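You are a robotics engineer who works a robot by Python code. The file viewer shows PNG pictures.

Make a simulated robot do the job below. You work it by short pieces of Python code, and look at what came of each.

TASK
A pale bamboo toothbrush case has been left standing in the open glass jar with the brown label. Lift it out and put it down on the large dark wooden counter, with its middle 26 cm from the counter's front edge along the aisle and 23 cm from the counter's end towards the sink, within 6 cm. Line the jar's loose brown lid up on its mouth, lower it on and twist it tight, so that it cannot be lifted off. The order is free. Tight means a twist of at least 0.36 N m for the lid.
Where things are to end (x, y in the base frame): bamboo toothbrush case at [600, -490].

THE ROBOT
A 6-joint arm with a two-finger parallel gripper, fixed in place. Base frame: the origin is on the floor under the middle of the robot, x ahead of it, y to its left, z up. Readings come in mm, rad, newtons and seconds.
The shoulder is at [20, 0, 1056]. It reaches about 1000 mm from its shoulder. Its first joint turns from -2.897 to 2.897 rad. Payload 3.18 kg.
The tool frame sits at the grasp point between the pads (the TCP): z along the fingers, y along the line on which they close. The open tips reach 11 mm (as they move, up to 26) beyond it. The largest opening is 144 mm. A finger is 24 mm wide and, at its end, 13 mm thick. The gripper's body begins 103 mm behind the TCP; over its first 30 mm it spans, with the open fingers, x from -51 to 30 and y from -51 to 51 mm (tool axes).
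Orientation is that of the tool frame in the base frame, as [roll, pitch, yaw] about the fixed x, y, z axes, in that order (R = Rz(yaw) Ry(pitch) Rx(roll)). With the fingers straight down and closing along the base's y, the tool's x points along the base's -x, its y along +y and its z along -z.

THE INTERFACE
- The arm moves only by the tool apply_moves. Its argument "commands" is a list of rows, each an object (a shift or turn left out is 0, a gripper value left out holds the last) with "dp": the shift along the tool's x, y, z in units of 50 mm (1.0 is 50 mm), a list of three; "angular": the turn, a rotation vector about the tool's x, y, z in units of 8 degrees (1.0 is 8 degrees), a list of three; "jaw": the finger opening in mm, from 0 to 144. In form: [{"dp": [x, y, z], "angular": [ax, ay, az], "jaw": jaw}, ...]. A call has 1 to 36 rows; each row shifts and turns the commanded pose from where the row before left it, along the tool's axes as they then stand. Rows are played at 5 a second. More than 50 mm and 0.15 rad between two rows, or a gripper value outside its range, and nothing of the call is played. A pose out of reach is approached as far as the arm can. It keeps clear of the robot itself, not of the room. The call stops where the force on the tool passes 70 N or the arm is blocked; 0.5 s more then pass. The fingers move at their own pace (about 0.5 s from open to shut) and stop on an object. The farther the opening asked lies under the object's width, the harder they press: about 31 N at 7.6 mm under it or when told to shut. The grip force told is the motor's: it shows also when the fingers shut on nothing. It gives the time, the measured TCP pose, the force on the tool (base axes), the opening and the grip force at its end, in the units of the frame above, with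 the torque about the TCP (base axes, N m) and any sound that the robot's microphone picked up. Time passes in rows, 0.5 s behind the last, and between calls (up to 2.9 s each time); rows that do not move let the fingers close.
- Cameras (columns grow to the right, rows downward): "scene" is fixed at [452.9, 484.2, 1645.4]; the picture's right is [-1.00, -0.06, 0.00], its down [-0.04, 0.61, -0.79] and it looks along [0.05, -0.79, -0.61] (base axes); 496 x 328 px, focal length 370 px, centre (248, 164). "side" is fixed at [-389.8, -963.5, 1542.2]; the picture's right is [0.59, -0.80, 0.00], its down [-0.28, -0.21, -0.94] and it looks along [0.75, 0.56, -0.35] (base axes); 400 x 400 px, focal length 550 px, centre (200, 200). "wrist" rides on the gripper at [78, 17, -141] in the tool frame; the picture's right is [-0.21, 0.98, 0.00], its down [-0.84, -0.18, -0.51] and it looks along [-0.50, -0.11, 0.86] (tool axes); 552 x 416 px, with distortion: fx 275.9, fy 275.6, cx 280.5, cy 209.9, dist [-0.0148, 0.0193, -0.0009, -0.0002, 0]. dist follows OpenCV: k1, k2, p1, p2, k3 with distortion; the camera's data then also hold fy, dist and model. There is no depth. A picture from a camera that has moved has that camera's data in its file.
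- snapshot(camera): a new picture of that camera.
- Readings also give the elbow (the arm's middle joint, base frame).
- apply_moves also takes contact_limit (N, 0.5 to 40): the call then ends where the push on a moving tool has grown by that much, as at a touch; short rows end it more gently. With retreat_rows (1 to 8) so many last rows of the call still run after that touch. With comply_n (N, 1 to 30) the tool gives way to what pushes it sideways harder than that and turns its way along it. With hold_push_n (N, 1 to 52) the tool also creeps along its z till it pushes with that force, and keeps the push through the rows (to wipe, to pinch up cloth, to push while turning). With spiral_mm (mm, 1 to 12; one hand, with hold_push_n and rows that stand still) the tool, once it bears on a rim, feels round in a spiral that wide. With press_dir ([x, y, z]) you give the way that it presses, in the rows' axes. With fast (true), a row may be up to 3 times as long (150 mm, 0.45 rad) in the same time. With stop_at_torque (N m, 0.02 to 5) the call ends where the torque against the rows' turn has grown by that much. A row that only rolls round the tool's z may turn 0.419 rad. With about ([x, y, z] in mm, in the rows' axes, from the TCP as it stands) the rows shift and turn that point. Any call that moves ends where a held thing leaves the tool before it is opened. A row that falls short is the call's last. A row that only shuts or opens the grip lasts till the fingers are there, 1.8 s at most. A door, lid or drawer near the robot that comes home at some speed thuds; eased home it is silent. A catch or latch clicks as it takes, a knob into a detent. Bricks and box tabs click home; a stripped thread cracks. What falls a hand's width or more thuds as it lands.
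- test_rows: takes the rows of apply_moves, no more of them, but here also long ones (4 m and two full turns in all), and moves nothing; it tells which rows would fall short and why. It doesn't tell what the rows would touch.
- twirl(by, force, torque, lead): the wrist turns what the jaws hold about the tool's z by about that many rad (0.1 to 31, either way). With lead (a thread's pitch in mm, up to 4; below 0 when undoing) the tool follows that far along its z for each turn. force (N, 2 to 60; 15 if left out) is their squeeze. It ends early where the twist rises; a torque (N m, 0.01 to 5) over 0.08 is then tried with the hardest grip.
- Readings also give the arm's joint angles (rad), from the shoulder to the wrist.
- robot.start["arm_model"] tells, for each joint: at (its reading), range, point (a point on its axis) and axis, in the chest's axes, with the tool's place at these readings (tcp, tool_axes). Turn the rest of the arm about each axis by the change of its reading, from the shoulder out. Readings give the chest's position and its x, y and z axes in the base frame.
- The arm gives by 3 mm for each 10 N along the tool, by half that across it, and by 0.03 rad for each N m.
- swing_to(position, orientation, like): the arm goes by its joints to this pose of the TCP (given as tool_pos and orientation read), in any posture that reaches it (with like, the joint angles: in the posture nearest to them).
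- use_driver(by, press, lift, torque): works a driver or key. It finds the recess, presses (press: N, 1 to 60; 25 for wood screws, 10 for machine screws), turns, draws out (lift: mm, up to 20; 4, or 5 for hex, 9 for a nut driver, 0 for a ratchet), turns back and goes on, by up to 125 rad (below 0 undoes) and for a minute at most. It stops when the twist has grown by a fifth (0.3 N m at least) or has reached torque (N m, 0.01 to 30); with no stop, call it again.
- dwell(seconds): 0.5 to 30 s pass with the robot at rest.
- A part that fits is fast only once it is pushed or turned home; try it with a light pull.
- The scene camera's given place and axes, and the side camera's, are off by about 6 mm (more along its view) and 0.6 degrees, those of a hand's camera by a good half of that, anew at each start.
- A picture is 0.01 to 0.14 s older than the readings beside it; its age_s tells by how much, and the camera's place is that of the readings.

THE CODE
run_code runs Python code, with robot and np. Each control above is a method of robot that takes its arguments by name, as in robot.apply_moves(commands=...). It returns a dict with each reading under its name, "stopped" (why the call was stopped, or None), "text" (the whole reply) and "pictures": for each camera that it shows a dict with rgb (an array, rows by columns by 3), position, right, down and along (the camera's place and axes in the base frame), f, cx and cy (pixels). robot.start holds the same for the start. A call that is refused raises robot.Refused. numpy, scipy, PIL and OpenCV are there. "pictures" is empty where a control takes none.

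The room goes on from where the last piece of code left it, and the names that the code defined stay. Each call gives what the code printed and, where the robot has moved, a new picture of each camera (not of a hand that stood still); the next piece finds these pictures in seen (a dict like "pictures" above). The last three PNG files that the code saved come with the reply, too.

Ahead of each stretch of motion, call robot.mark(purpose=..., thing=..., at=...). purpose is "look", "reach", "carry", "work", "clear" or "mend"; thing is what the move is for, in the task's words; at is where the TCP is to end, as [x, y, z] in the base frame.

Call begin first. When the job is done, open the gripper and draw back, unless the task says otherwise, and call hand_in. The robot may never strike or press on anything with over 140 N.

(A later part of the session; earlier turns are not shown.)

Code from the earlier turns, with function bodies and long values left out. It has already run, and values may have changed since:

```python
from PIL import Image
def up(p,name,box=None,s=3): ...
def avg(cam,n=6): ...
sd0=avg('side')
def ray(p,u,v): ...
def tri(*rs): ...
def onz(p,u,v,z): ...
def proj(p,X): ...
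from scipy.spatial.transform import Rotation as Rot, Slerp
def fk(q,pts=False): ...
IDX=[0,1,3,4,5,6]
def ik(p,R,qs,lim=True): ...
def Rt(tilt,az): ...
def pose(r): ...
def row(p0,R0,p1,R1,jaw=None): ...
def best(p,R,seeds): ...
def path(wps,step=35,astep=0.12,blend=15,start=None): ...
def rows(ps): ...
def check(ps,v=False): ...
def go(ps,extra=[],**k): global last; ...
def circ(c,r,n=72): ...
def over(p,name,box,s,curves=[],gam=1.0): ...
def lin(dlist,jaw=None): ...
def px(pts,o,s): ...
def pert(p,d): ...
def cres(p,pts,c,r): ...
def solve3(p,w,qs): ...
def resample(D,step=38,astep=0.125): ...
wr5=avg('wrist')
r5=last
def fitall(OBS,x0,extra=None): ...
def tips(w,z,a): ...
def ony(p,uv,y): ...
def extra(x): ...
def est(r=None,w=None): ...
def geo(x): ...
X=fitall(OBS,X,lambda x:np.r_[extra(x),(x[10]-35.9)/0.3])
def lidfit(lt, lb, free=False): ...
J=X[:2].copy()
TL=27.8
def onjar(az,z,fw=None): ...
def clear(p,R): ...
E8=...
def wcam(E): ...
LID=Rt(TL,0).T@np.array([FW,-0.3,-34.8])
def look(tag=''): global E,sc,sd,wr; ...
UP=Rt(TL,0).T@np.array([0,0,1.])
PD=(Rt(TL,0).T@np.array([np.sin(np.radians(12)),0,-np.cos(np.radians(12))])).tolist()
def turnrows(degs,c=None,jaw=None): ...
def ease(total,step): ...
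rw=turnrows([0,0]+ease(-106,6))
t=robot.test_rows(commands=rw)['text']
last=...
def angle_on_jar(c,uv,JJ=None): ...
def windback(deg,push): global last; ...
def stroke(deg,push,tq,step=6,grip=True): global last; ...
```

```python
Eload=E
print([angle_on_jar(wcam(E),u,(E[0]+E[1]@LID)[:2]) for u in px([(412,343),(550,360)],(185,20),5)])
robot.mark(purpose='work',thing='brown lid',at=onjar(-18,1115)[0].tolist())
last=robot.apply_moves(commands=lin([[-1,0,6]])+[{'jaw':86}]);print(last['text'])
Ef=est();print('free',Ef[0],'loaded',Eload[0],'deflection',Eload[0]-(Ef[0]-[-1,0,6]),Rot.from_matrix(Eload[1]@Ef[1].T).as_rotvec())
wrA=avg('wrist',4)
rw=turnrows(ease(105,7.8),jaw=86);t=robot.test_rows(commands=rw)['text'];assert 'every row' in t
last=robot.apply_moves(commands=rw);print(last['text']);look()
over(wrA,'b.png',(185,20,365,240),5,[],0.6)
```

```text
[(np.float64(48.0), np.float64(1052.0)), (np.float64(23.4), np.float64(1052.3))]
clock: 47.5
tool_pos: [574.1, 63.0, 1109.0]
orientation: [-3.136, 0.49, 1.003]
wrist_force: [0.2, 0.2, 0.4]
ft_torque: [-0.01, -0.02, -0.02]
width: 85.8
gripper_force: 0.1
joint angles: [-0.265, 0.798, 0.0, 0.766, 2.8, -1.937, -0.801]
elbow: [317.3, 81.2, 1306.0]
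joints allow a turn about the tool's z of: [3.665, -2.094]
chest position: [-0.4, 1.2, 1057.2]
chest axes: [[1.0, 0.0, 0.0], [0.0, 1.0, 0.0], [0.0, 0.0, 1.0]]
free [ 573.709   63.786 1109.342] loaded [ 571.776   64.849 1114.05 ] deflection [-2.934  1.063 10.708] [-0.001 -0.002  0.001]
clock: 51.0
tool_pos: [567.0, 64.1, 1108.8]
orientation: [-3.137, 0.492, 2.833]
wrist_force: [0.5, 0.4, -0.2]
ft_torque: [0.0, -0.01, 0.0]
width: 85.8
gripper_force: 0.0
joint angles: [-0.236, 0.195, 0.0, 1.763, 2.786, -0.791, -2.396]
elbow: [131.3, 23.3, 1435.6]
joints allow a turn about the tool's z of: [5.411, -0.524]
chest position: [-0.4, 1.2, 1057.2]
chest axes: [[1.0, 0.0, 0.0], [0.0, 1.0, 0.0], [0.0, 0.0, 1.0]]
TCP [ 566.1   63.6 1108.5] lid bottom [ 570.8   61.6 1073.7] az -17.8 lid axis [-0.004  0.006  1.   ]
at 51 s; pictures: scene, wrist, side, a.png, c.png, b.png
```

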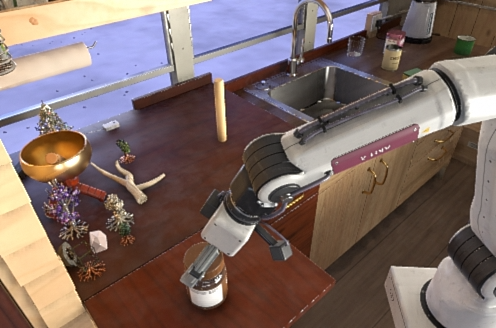

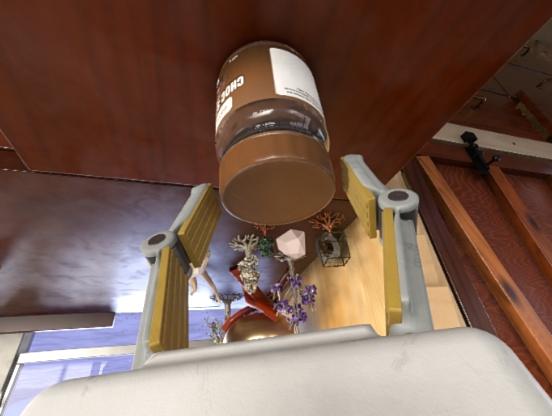

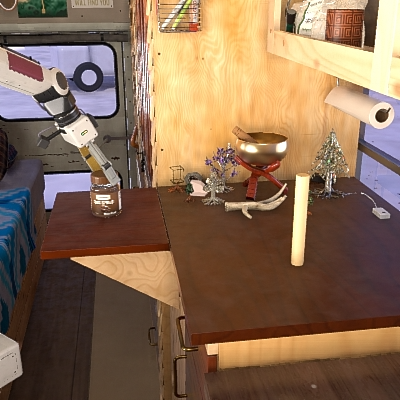

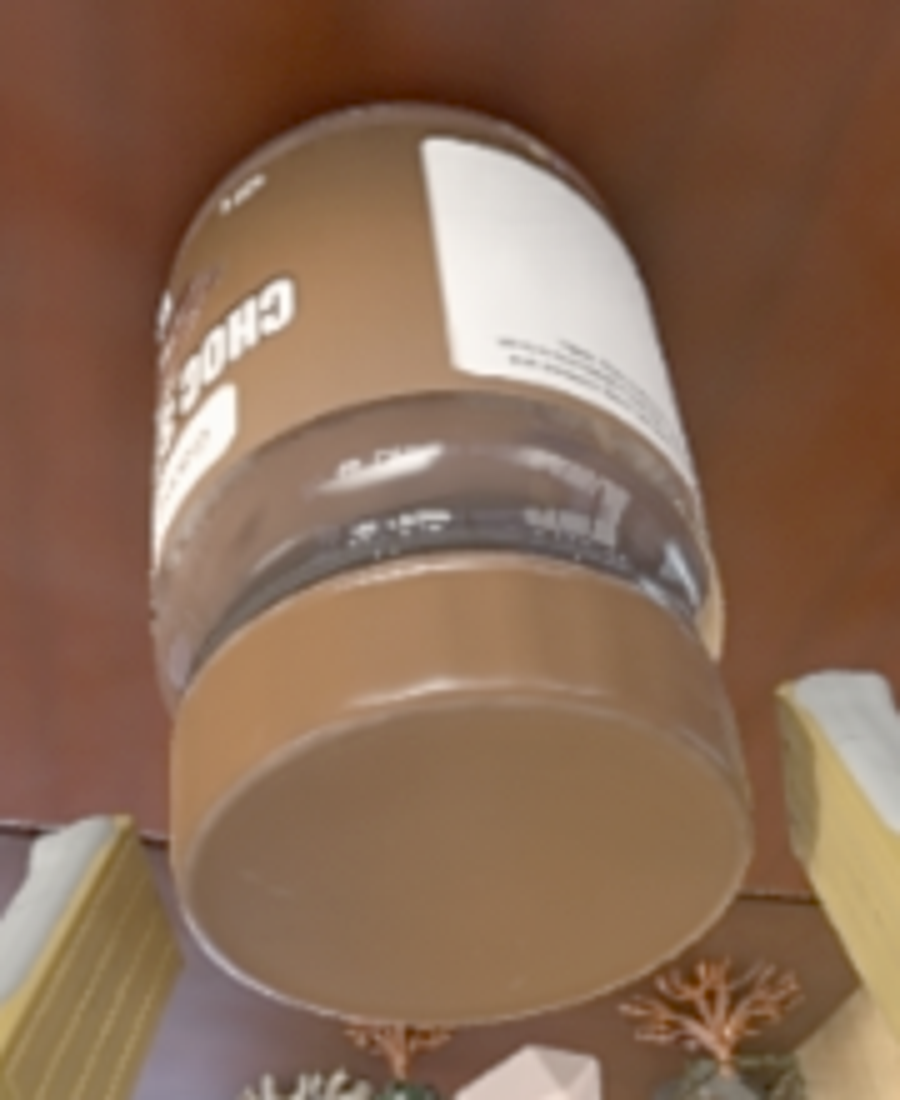

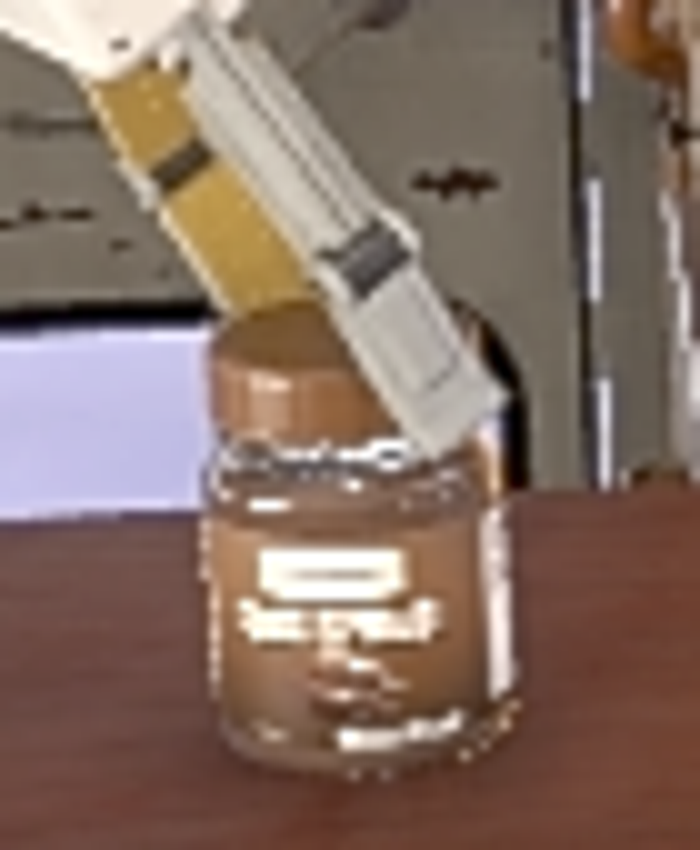

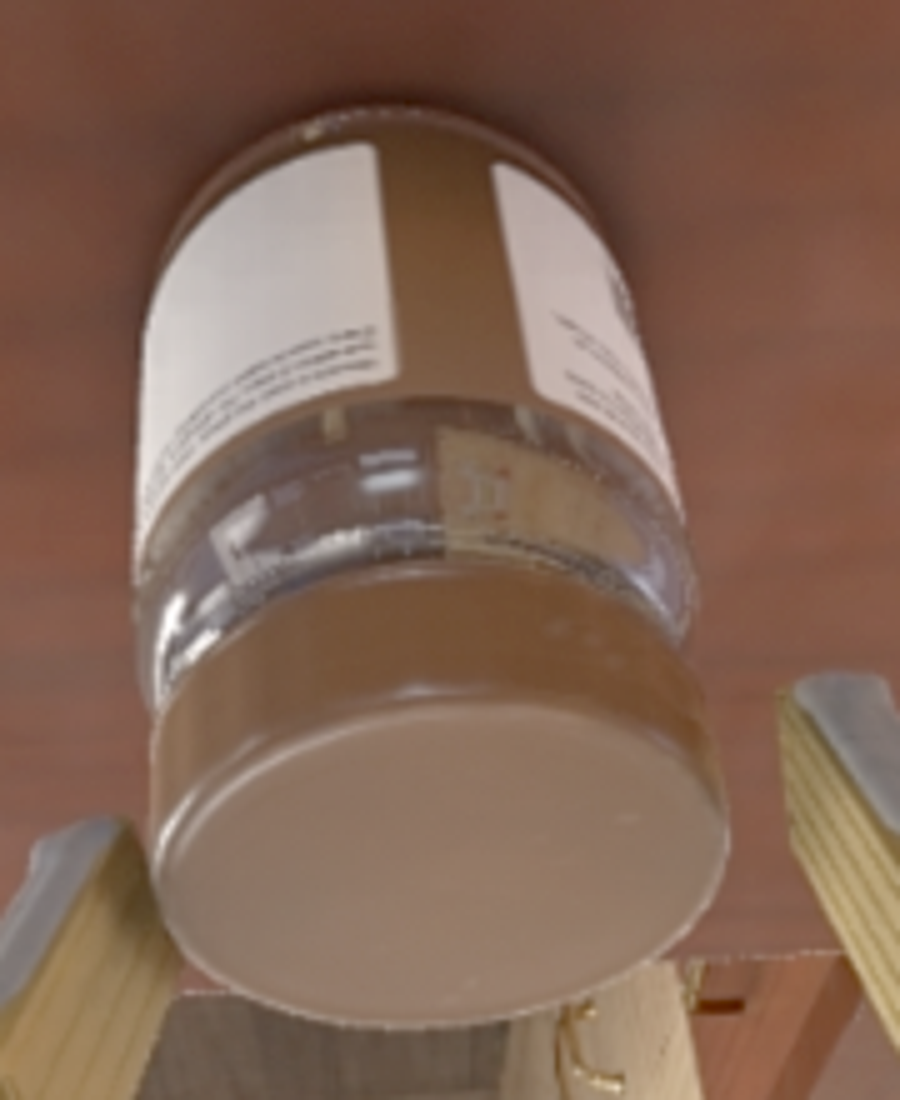

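```python
lbB=px([(230,635),(320,583),(400,560),(480,552),(560,558),(640,587),(700,637)],(185,20),5)
ltB=px([(185,905),(240,970),(330,1010),(440,1025),(550,1010),(650,965),(720,900),(752,820)],(185,20),5)
lf=lidfit(ltB,lbB);print(lf);lidB=E[0]+E[1]@Rt(TL,0).T@lf[0][:3];print('lid now',lidB)
lbA=px([(215,648),(300,594),(400,565),(480,560),(560,570),(640,605)],(185,20),5)
ltA=px([(160,895),(215,972),(300,1014),(410,1029),(520,1015),(620,972),(695,910),(728,830)],(185,20),5)
la=lidfit(ltA,lbA);print(la,Ef[0]+Ef[1]@Rt(TL,0).T@la[0][:3])
print('front',angle_on_jar(wcam(E),px([(454,369)],(185,20),5)[0],lidB[:2]))
def jac(q):
    p,R=fk(q);Jm=[]
    for i in IDX:
        q2=q.copy();q2[i]+=1e-5;p2,R2=fk(q2);Jm.append(np.r_[(p2-p)/1e-5/1000,Rot.from_matrix(R2@R.T).as_rotvec()/1e-5])
    return np.array(Jm).T
qL,_=ik(*Eload,[-0.267,0.794,0,0.761,2.798,-1.946,-0.803]);qC,_=ik(Ef[0]-[-1,0,6],Ef[1],qL)
tau=jac(qL).T@[-8,1.5,25.3,0,0.34,0.06];print('tau',tau,'dq mrad',(qL-qC)[IDX]*1000)
print('tau at start for 40 N',jac(np.array(last['joint angles'])).T@[0,0,40,0,0,0])
```

```text
(array([  5.143,   0.477, -30.29 ,  -0.   ,  -0.   ]), np.float64(0.48922367190391347))
lid now [ 571.295   62.3   1078.239]
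(array([  6.147,  -2.312, -30.716,  -0.   ,   0.   ]), np.float64(0.6044698892114431)) [ 568.245   59.804 1078.668]
front (np.float64(147.6), np.float64(1051.7))
tau [ -1.401 -13.987  -4.404  -1.197  -4.444  -0.188] dq mrad [ -3.36   -7.978 -16.603  -3.285 -22.791  -5.875]
tau at start for 40 N [  0.    -21.843 -17.291  -2.437   3.636  -0.   ]
at 51 s; pictures: none, as the robot has not moved
```

```python
PD=(-UP).tolist()
robot.mark(purpose='work',thing='brown lid',at=onjar(-123,1111)[0].tolist())
last=robot.apply_moves(commands=lin([E[1][:,1]*0.7+[0,0,3]],82)+[{'jaw':55}]);print(last['wrist_force'],last['ft_torque'],last['width'],last['gripper_force'],last['tool_pos'])
wrB=avg('wrist',4)
last=robot.apply_moves(commands=turnrows([0]*6),hold_push_n=35,press_dir=PD);print(last['text'])
look();over(wrB,'b.png',(185,20,365,240),5,[],0.6)
```

```text
[0.3, 0.2, -0.6] [-0.06, -0.07, 0.03] 72.0 30.3 [566.6, 63.3, 1112.3]
clock: 53.1
tool_pos: [566.6, 63.6, 1112.1]
orientation: [3.139, 0.495, 2.831]
wrist_force: [-6.3, -2.9, 35.8]
mean force: [-3.02, -1.25, 23.77]
ft_torque: [-0.1, 0.2, -0.01]
width: 72.0
gripper_force: 30.5
joint angles: [-0.234, 0.19, 0.0, 1.763, 2.787, -0.787, -2.396]
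elbow: [132.6, 24.2, 1435.4]
joints allow a turn about the tool's z of: [5.411, -0.524]
chest position: [-1.0, 1.1, 1057.2]
chest axes: [[1.0, 0.0, 0.0007], [0.0, 1.0, 0.0001], [-0.0007, -0.0001, 1.0]]
TCP [ 566.7   63.7 1111.9] lid bottom [ 571.6   61.9 1077.2] az -17.7 lid axis [-0.011  0.002  1.   ]
at 53 s; pictures: scene, wrist, side, a.png, c.png, b.png
```

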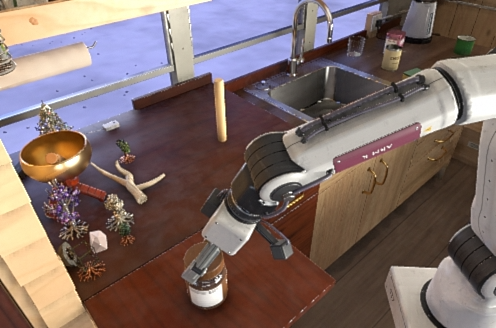

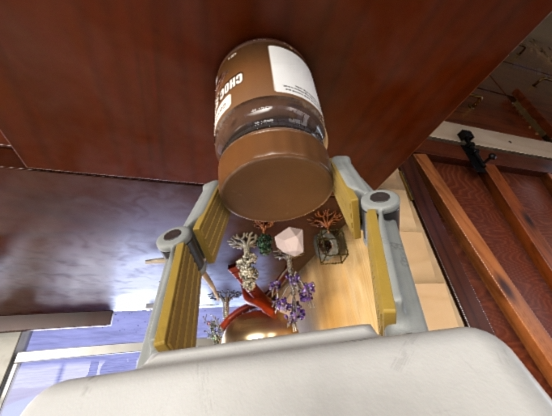

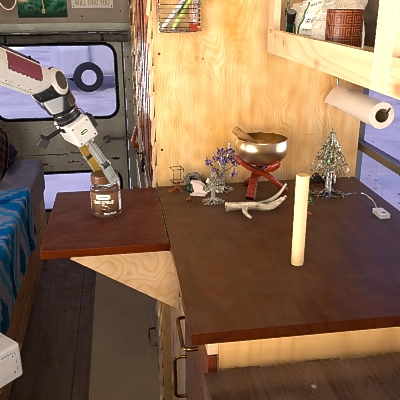

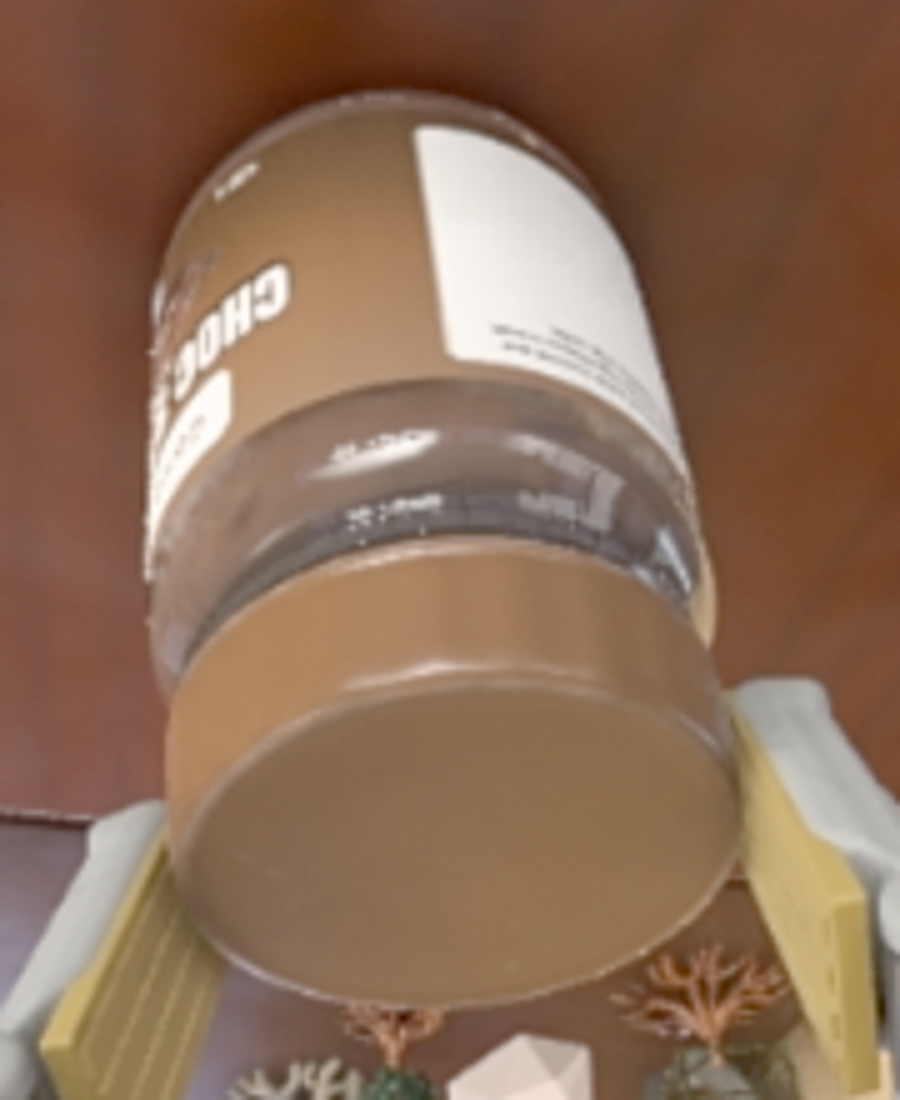

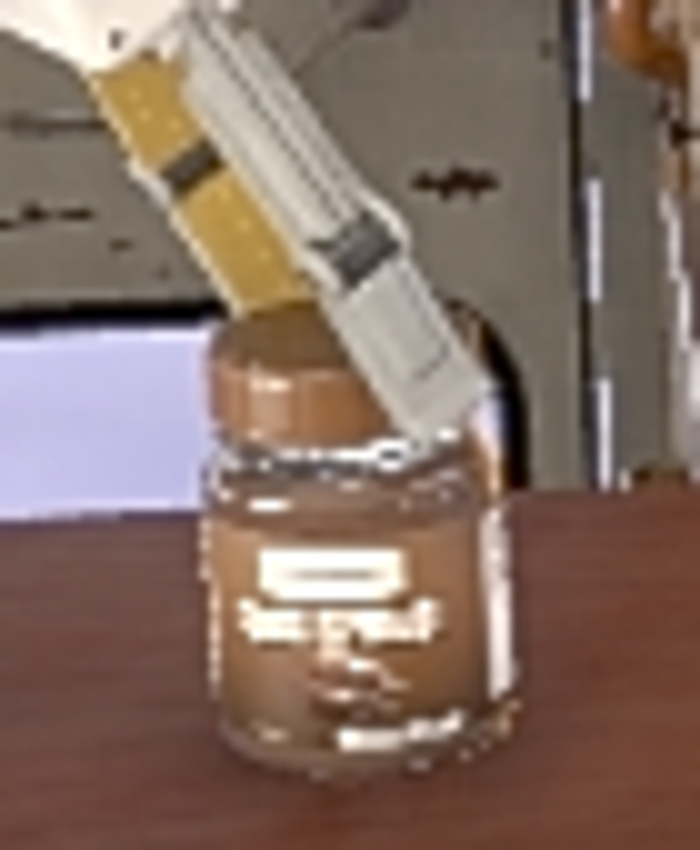

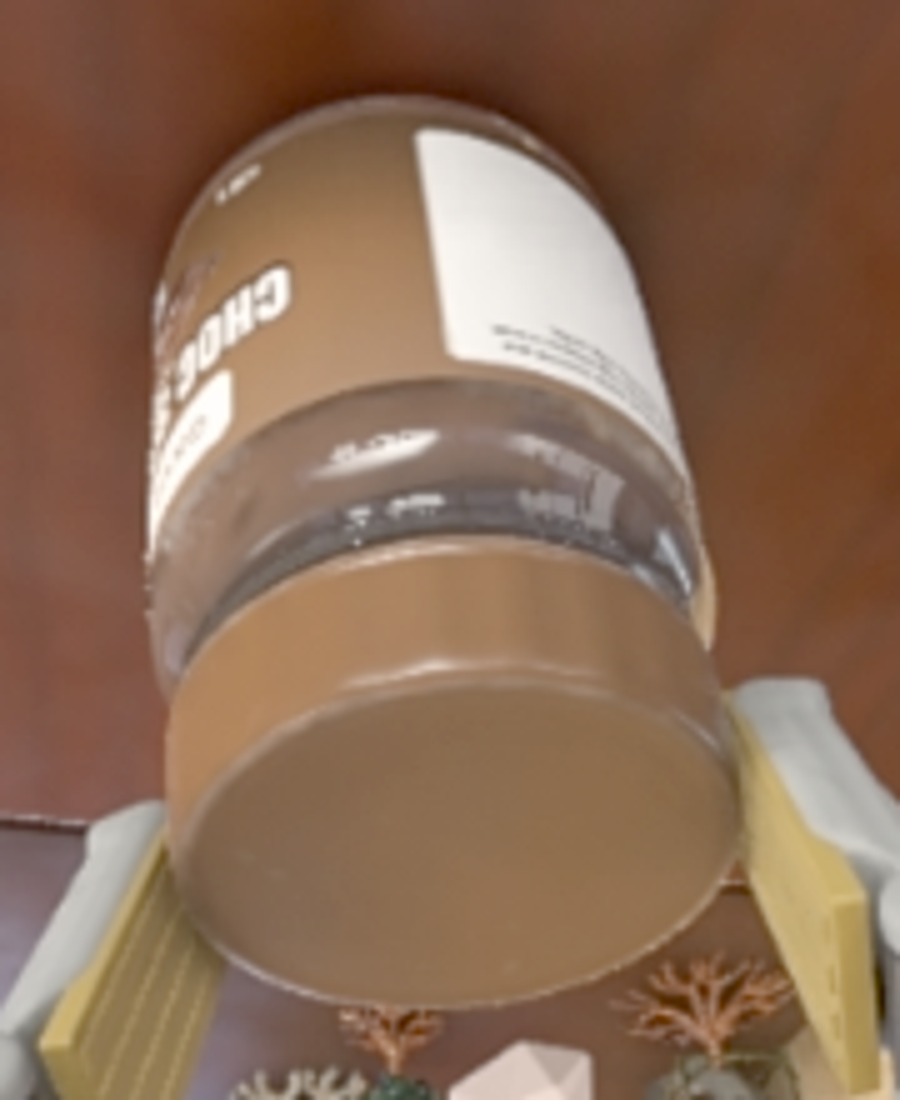

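```python
def seg(deg,push,tq,step=3.5,k=0.3):
    global last
    F=np.array(last['wrist_force']);d=np.clip([F[0]*k,F[1]*k,0],-2.5,2.5)
    rw=lin([d])+turnrows(ease(deg,step))
    last=robot.apply_moves(commands=rw,hold_push_n=push,press_dir=PD,stop_at_torque=tq);print(last['text'])
    F=np.array(last['wrist_force']);c=pose(last)[1]@LID/1000
    print('twist about lid axis',round(last['ft_torque'][2]-np.cross(c,F)[2],3))
seg(-52,35,0.4,4)
if not last['stopped'] and np.hypot(*last['wrist_force'][:2])<9: seg(-52,35,0.4)
look()
```

```text
clock: 56.5
tool_pos: [567.1, 64.6, 1111.3]
orientation: [3.138, 0.502, 1.935]
wrist_force: [1.4, -2.6, 35.0]
ft_torque: [-0.48, 0.15, 0.37]
width: 72.0
gripper_force: 30.6
joint angles: [-0.353, 0.433, 0.0, 1.408, 2.621, -1.323, -1.447]
elbow: [208.3, 66.6, 1396.9]
joints allow a turn about the tool's z of: [4.363, -1.571]
chest position: [-0.9, 1.1, 1057.2]
chest axes: [[1.0, 0.0, 0.0005], [0.0, 1.0, 0.0001], [-0.0005, -0.0001, 1.0]]
twist about lid axis 0.367
clock: 60.4
tool_pos: [571.7, 64.3, 1112.1]
orientation: [3.136, 0.492, 1.024]
wrist_force: [-1.4, -1.1, 35.5]
ft_torque: [-0.28, 0.19, 0.5]
width: 72.0
gripper_force: 30.7
joint angles: [-0.272, 0.777, 0.0, 0.803, 2.787, -1.909, -0.812]
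elbow: [312.8, 81.0, 1307.8]
joints allow a turn about the tool's z of: [3.665, -2.094]
chest position: [-0.9, 1.1, 1057.2]
chest axes: [[1.0, 0.0, 0.0005], [0.0, 1.0, 0.0001], [-0.0005, -0.0001, 1.0]]
twist about lid axis 0.503
TCP [ 572.    64.4 1111.4] lid bottom [ 569.3   60.2 1076.6] az -121.2 lid axis [-0.002  0.009  1.   ]
at 60 s; pictures: scene, wrist, side, a.png, c.png
```

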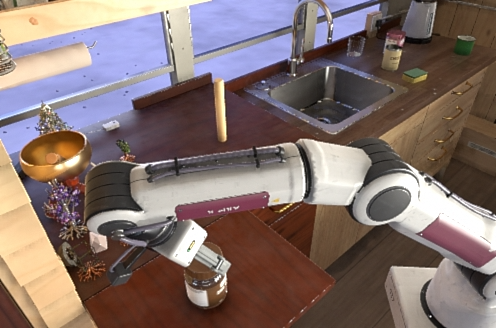

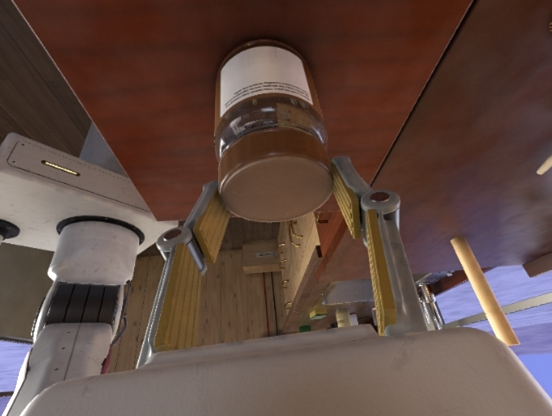

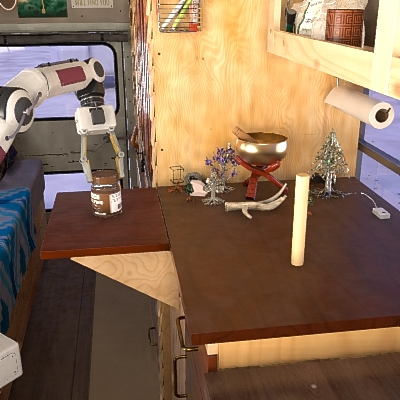

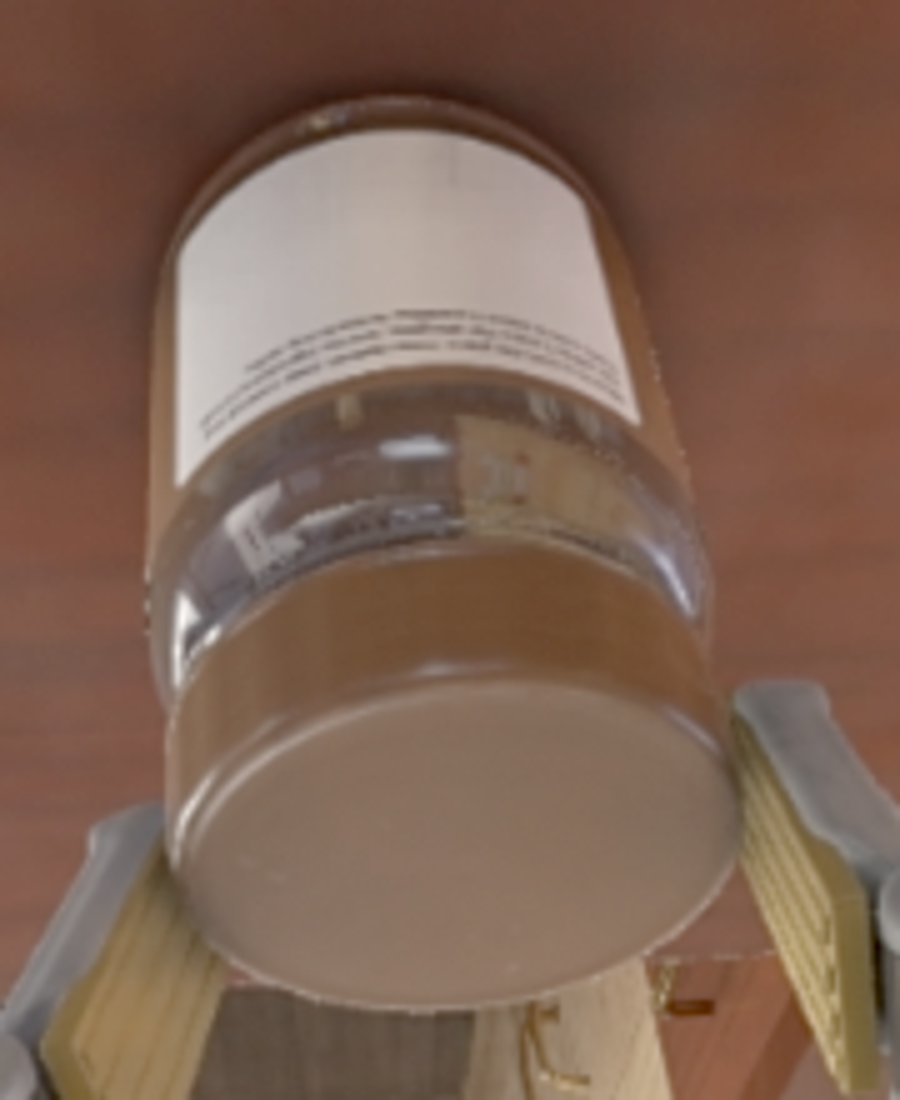

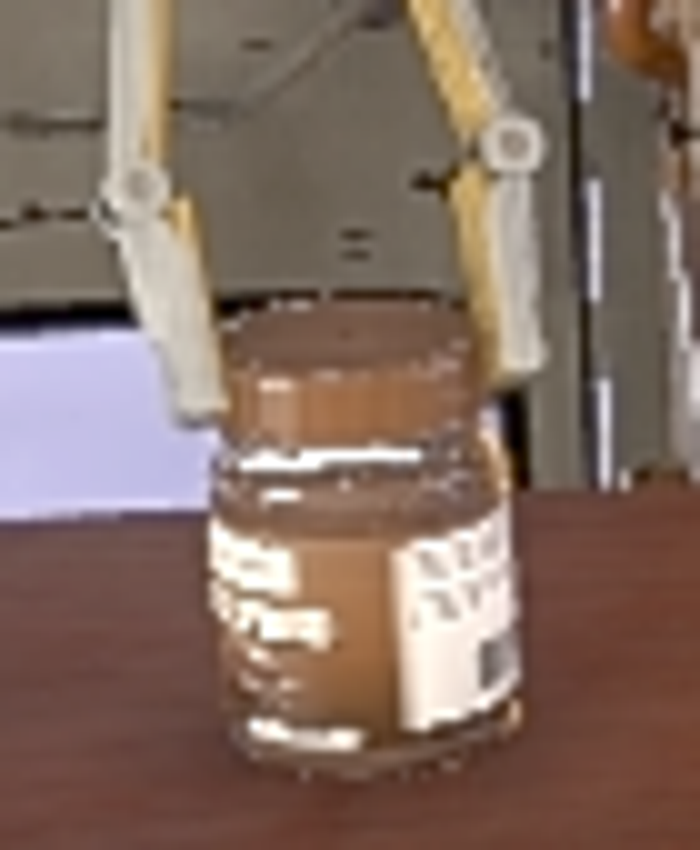

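```python
ang=angle_on_jar(wcam(E),px([(638,423)],(185,20),5)[0],(E[0]+E[1]@LID)[:2]);print('corner',ang,'was 58')
robot.mark(purpose='work',thing='brown lid',at=(E[0]+[0,0,5]).tolist())
last=robot.apply_moves(commands=turnrows([0]*6),hold_push_n=2,press_dir=PD);print(last['text'])
dz=max(last['wrist_force'][2],0)*0.35+5.5
if dz<9:
    last=robot.apply_moves(commands=lin([[0,0,dz/3]]*3+[[0,0,0]]*3));print(last['text'])
look()
```

```text
corner (np.float64(5.4), np.float64(1053.2)) was 58
clock: 61.8
tool_pos: [572.1, 64.3, 1112.2]
orientation: [3.139, 0.489, 1.012]
wrist_force: [0.3, 1.5, 2.1]
mean force: [-0.4, 0.02, 9.37]
ft_torque: [-0.16, -0.05, 0.07]
width: 72.0
gripper_force: 30.7
joint angles: [-0.269, 0.78, 0.0, 0.794, 2.794, -1.916, -0.805]
elbow: [313.9, 79.0, 1306.7]
joints allow a turn about the tool's z of: [3.665, -2.094]
chest position: [-0.4, 1.2, 1057.2]
chest axes: [[1.0, 0.0, 0.0], [0.0, 1.0, 0.0], [0.0, 0.0, 1.0]]
clock: 63.3
tool_pos: [572.8, 64.7, 1113.7]
orientation: [-3.14, 0.486, 1.014]
wrist_force: [-0.4, -0.5, -6.1]
mean force: [0.16, -0.16, -5.75]
ft_torque: [0.02, -0.02, 0.01]
width: 72.0
gripper_force: 30.9
joint angles: [-0.267, 0.784, 0.0, 0.777, 2.798, -1.93, -0.812]
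elbow: [313.3, 78.1, 1309.0]
joints allow a turn about the tool's z of: [3.665, -2.094]
chest position: [1.0, 0.0, 1056.4]
chest axes: [[1.0, 0.0, -0.0001], [0.0, 1.0, 0.0], [0.0001, 0.0, 1.0]]
TCP [ 572.6   64.3 1114.1] lid bottom [ 569.8   60.4 1079.3] az -121.9 lid axis [ 0. -0.  1.]
at 63 s; pictures: scene, wrist, side, a.png, c.png
```

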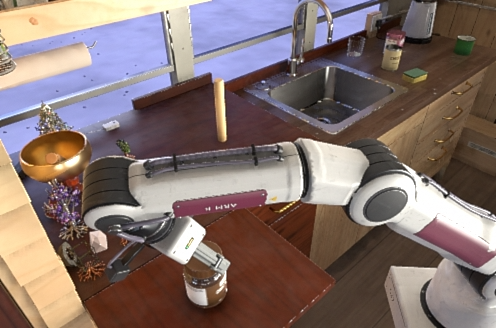

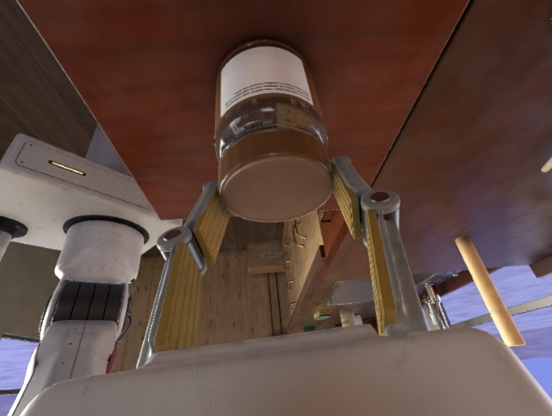

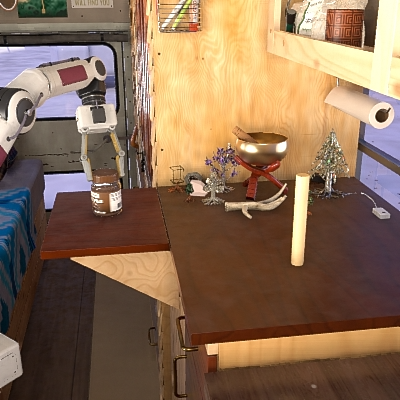

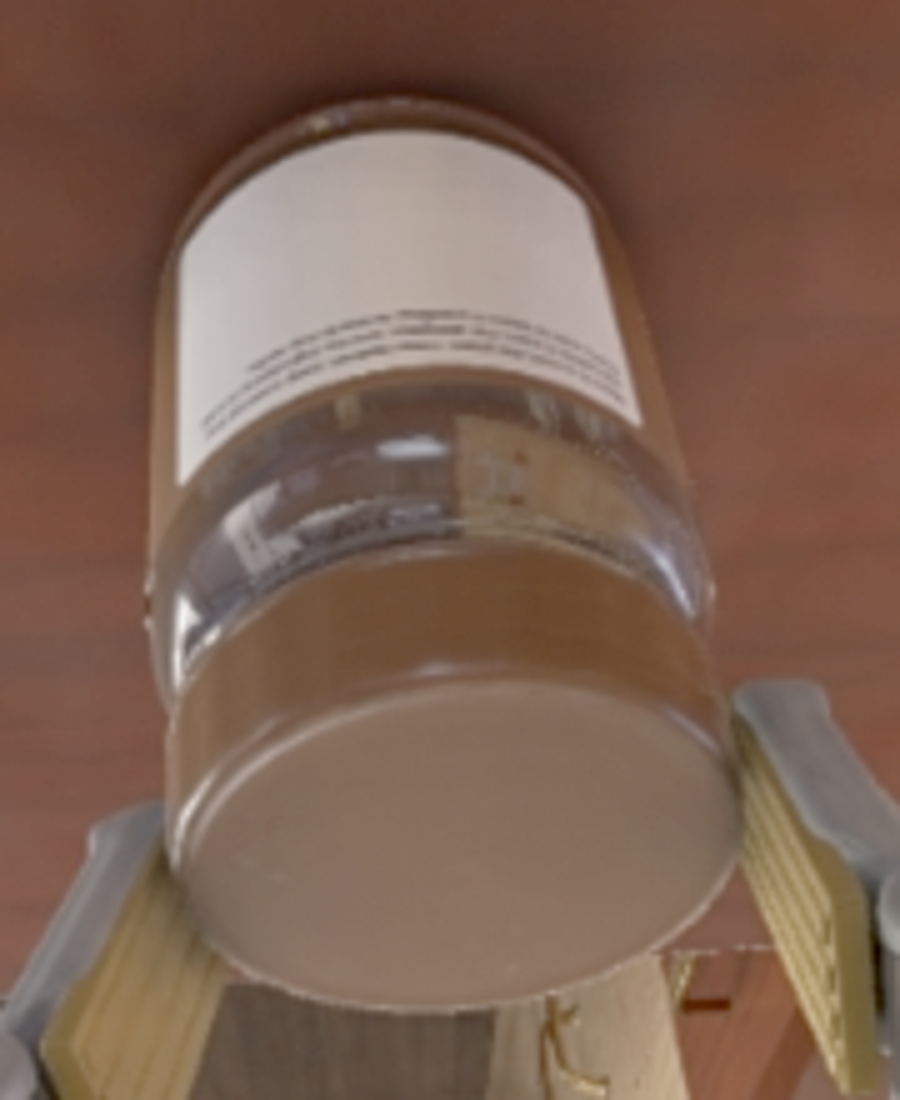

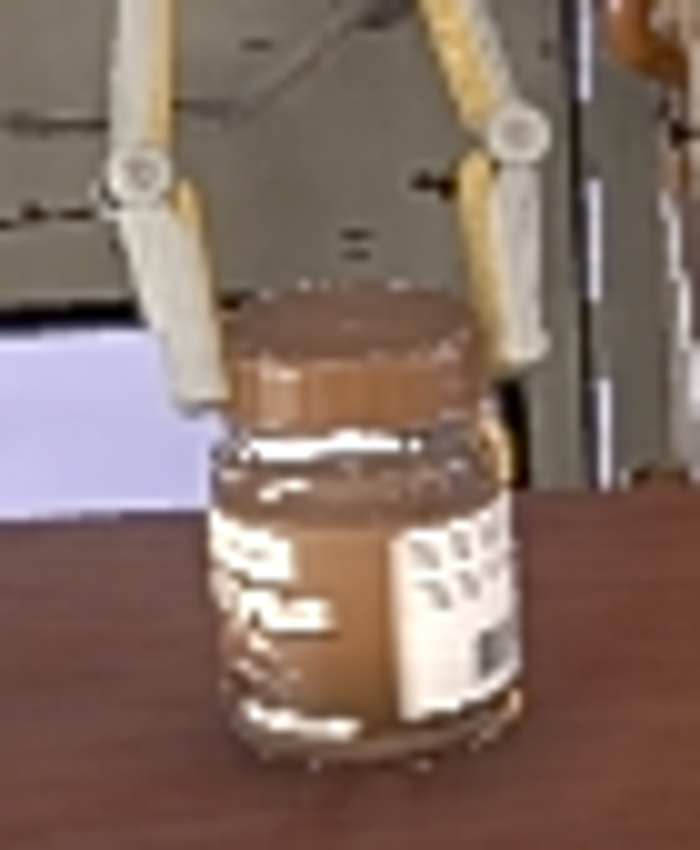

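```python
robot.mark(purpose='mend',thing='glass jar',at=onjar(-69,1112)[0].tolist())
rw=lin([[-1,0,2.5]])+turnrows(ease(53,7))
last=robot.apply_moves(commands=rw,stop_at_torque=0.15);print(last['text'])
if not last['stopped']:
    last=robot.apply_moves(commands=lin([[0,0,-1.5]]*7),contact_limit=6);print(last['text'])
look()
```

```text
clock: 65.8
tool_pos: [566.8, 64.0, 1118.3]
orientation: [-3.14, 0.491, 1.934]
wrist_force: [-0.3, 0.7, -6.8]
ft_torque: [0.02, 0.01, -0.04]
width: 72.0
gripper_force: 30.9
joint angles: [-0.347, 0.429, 0.0, 1.389, 2.637, -1.346, -1.466]
elbow: [207.3, 66.6, 1395.9]
joints allow a turn about the tool's z of: [4.363, -1.396]
chest position: [1.0, 0.0, 1056.4]
chest axes: [[1.0, 0.0, -0.0001], [0.0, 1.0, 0.0], [0.0001, 0.0, 1.0]]
clock: 67.5
tool_pos: [565.8, 64.5, 1110.5]
orientation: [3.141, 0.489, 1.931]
wrist_force: [-0.3, 0.5, -2.9]
ft_torque: [0.06, -0.14, 0.04]
width: 72.0
gripper_force: 30.4
joint angles: [-0.347, 0.429, 0.0, 1.41, 2.635, -1.326, -1.454]
elbow: [207.3, 66.6, 1395.9]
joints allow a turn about the tool's z of: [4.363, -1.396]
chest position: [0.9, 0.0, 1056.4]
chest axes: [[1.0, 0.0, 0.0], [0.0, 1.0, 0.0], [0.0, 0.0, 1.0]]
TCP [ 566.1   64.7 1110.9] lid bottom [ 567.6   60.  1076.1] az -69.3 lid axis [-0.003  0.004  1.   ]
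at 67 s; pictures: scene, wrist, side, a.png, c.png
```

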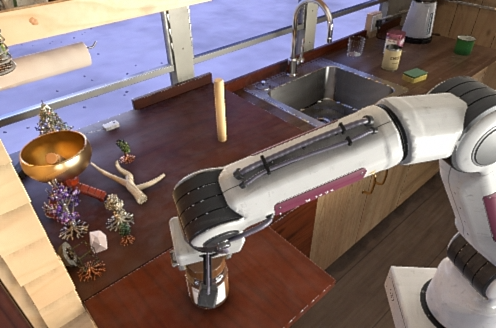

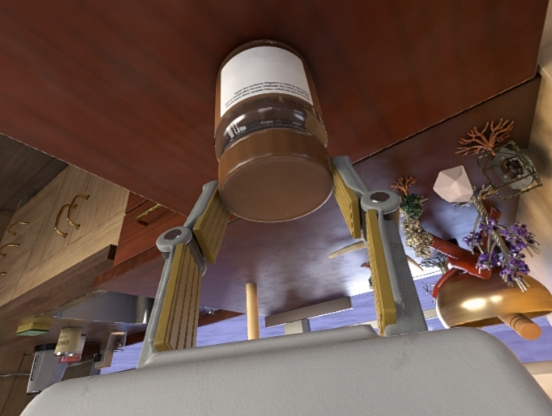

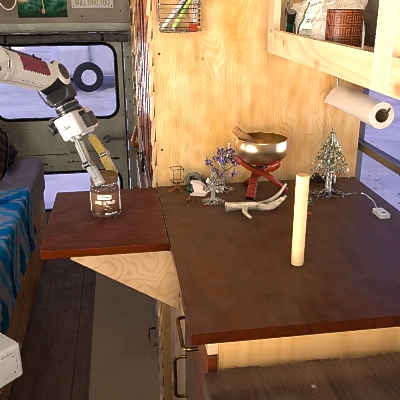

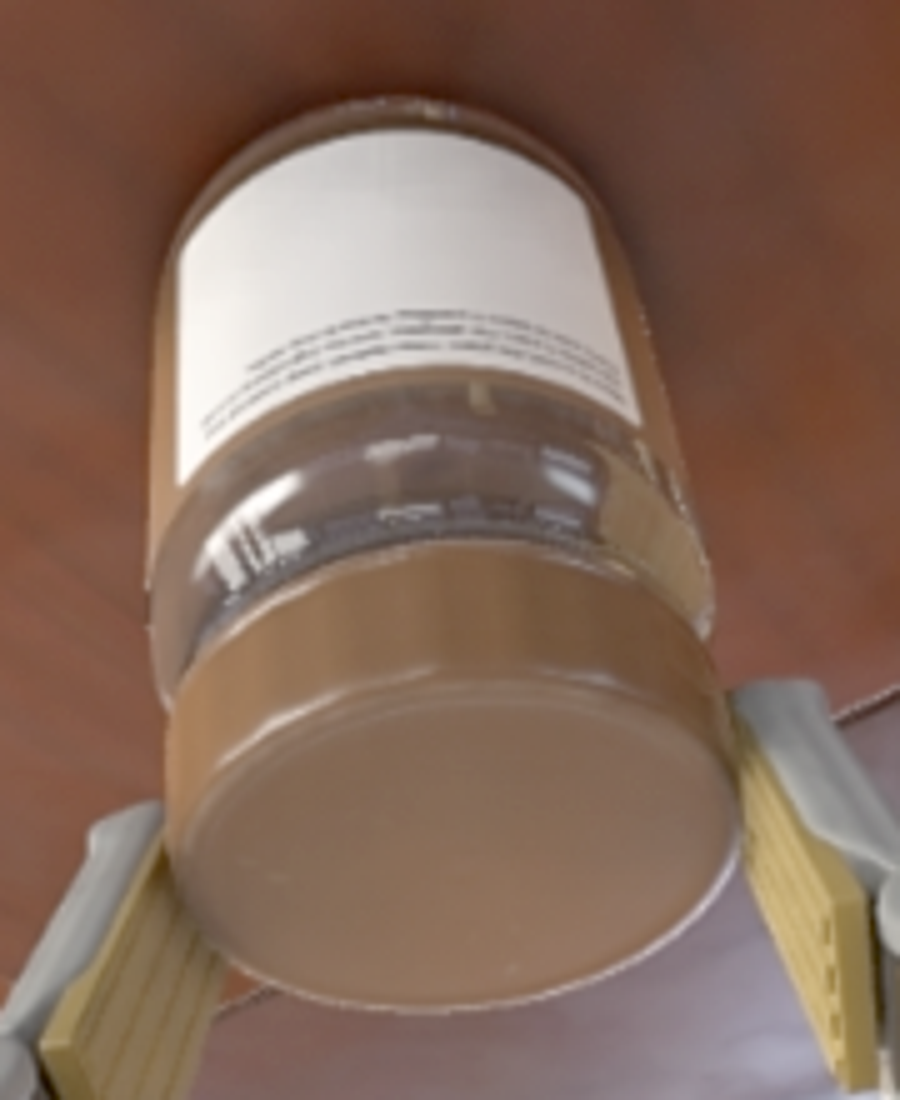

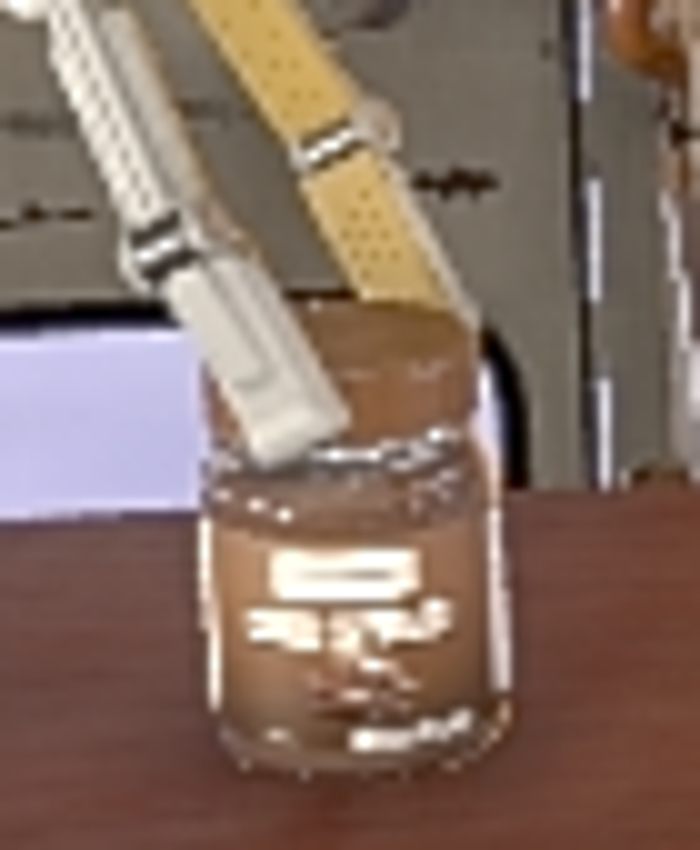

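```python
p,R=E
p1=p+[0,0,-1]
end=np.array([500,95,1230.])
ps=[(p,R,None),(p1,R,None),(p1,R,92)]+path([(p1-55*R[:,2],R,None),(end,Rt(34,-55),None)],step=28,start=(p1,R))[1:]
if check(ps)<1:
    robot.mark(purpose='clear',thing='brown lid',at=end.tolist())
    go(ps)
    scF=avg('scene');sdF=avg('side');wrF=avg('wrist')
    over(scF,'a.png',(130,60,330,328),4,[],0.8);over(sdF,'b.png',(70,140,140,225),10,[],0.8)
    print('case foot',tri(ray(pert(scF,X[17:23]),222.5,139.5),ray(sdF,297,263)))
    Image.fromarray(np.hstack([sd0['rgb'],sdF['rgb']])).resize((1600,800),Image.BICUBIC).save('c.png')
```

```text
rows 9 ik worst 0.0 q end [-0.501  0.189  0.     1.451  2.547 -1.452 -1.623] | every row is in reach
clock: 69.8
tool_pos: [500.3, 93.2, 1226.8]
orientation: [3.139, 0.586, 2.187]
wrist_force: [-0.2, 0.5, 0.0]
ft_torque: [-0.03, 0.03, 0.0]
width: 92.0
gripper_force: 0.0
joint angles: [-0.496, 0.188, 0.0, 1.456, 2.555, -1.442, -1.632]
elbow: [116.2, 52.3, 1434.0]
joints allow a turn about the tool's z of: [4.538, -1.222]
chest position: [1.0, 0.0, 1056.4]
chest axes: [[1.0, 0.0, -0.0001], [0.0, 1.0, 0.0], [0.0001, 0.0, 1.0]]
case foot (array([ 610.1, -488. ,  989. ]), [2.4, 2.4])
at 70 s; pictures: scene, wrist, side, a.png, b.png, c.png
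```

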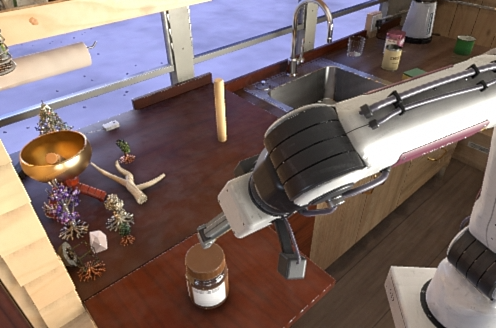

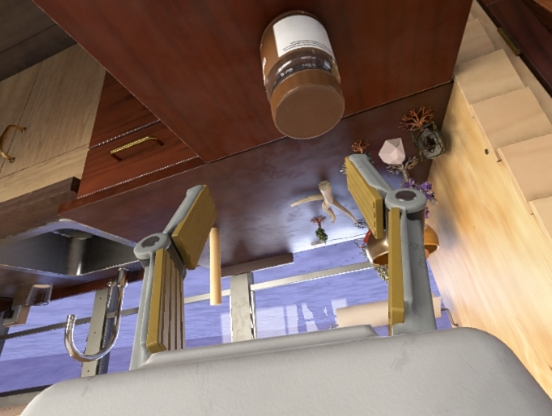

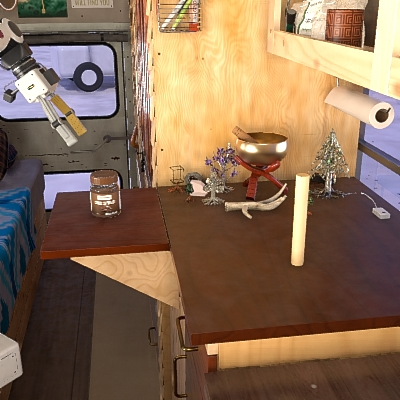

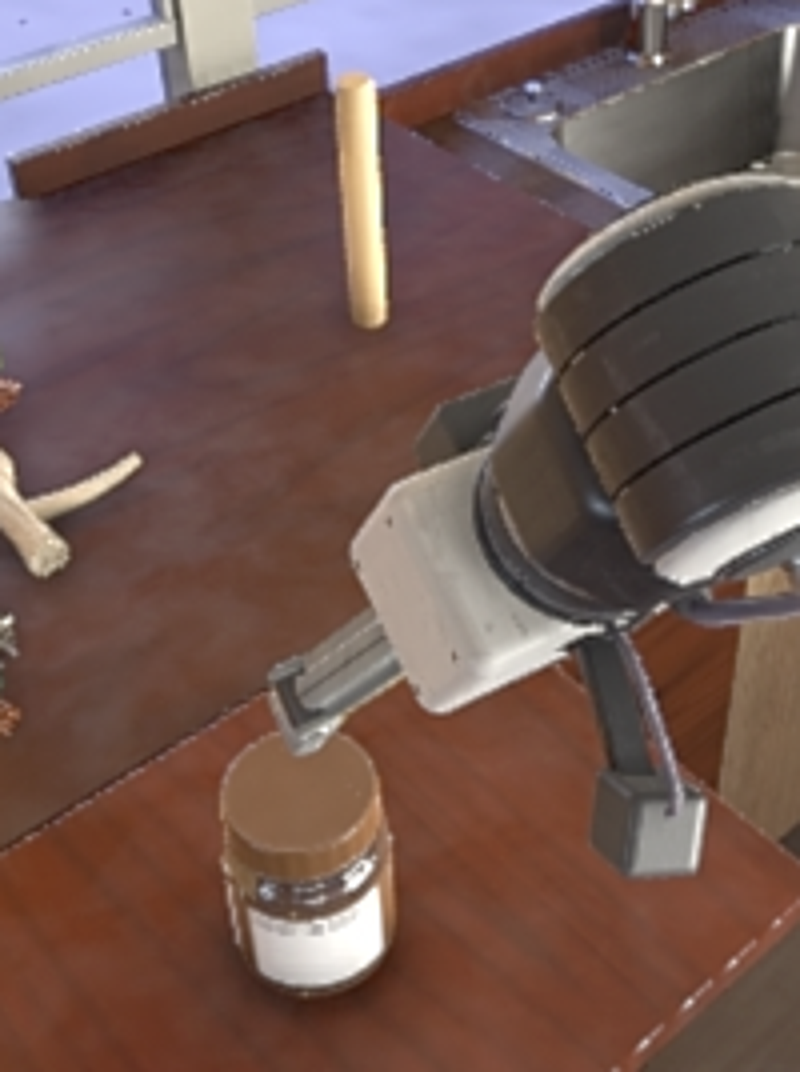

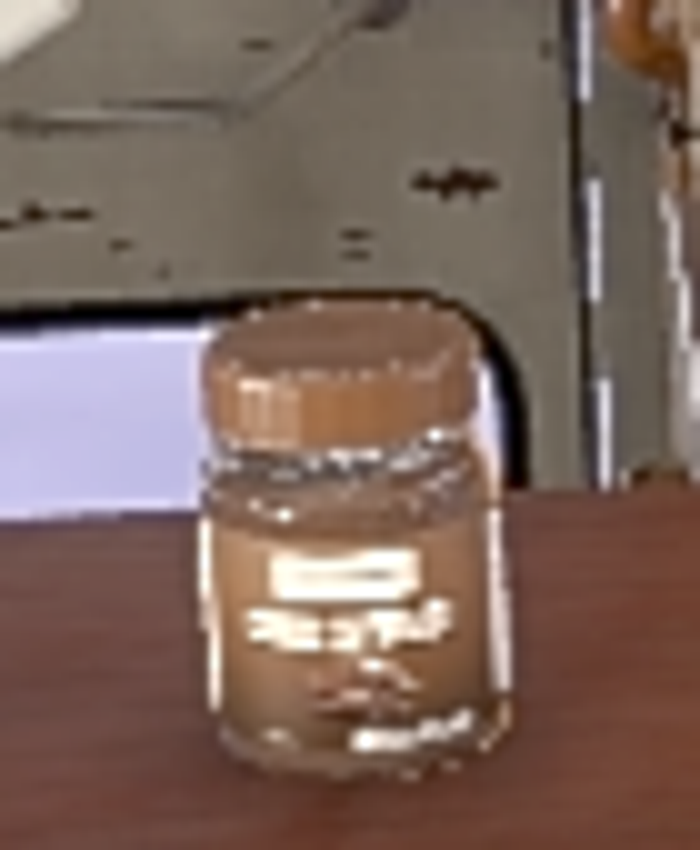

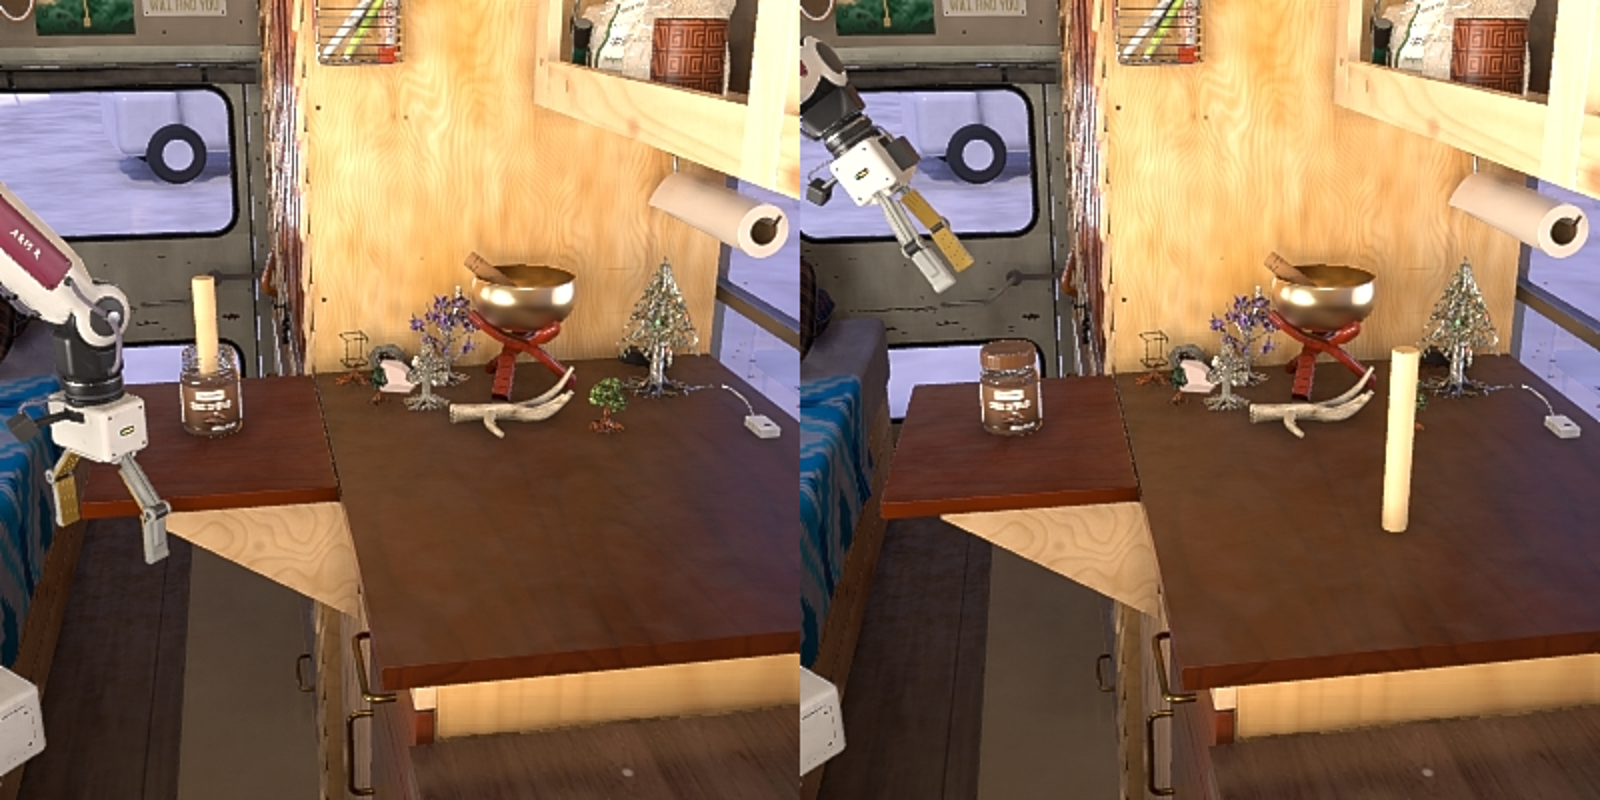

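Request:
hand_in()

```text
Handed in.
```

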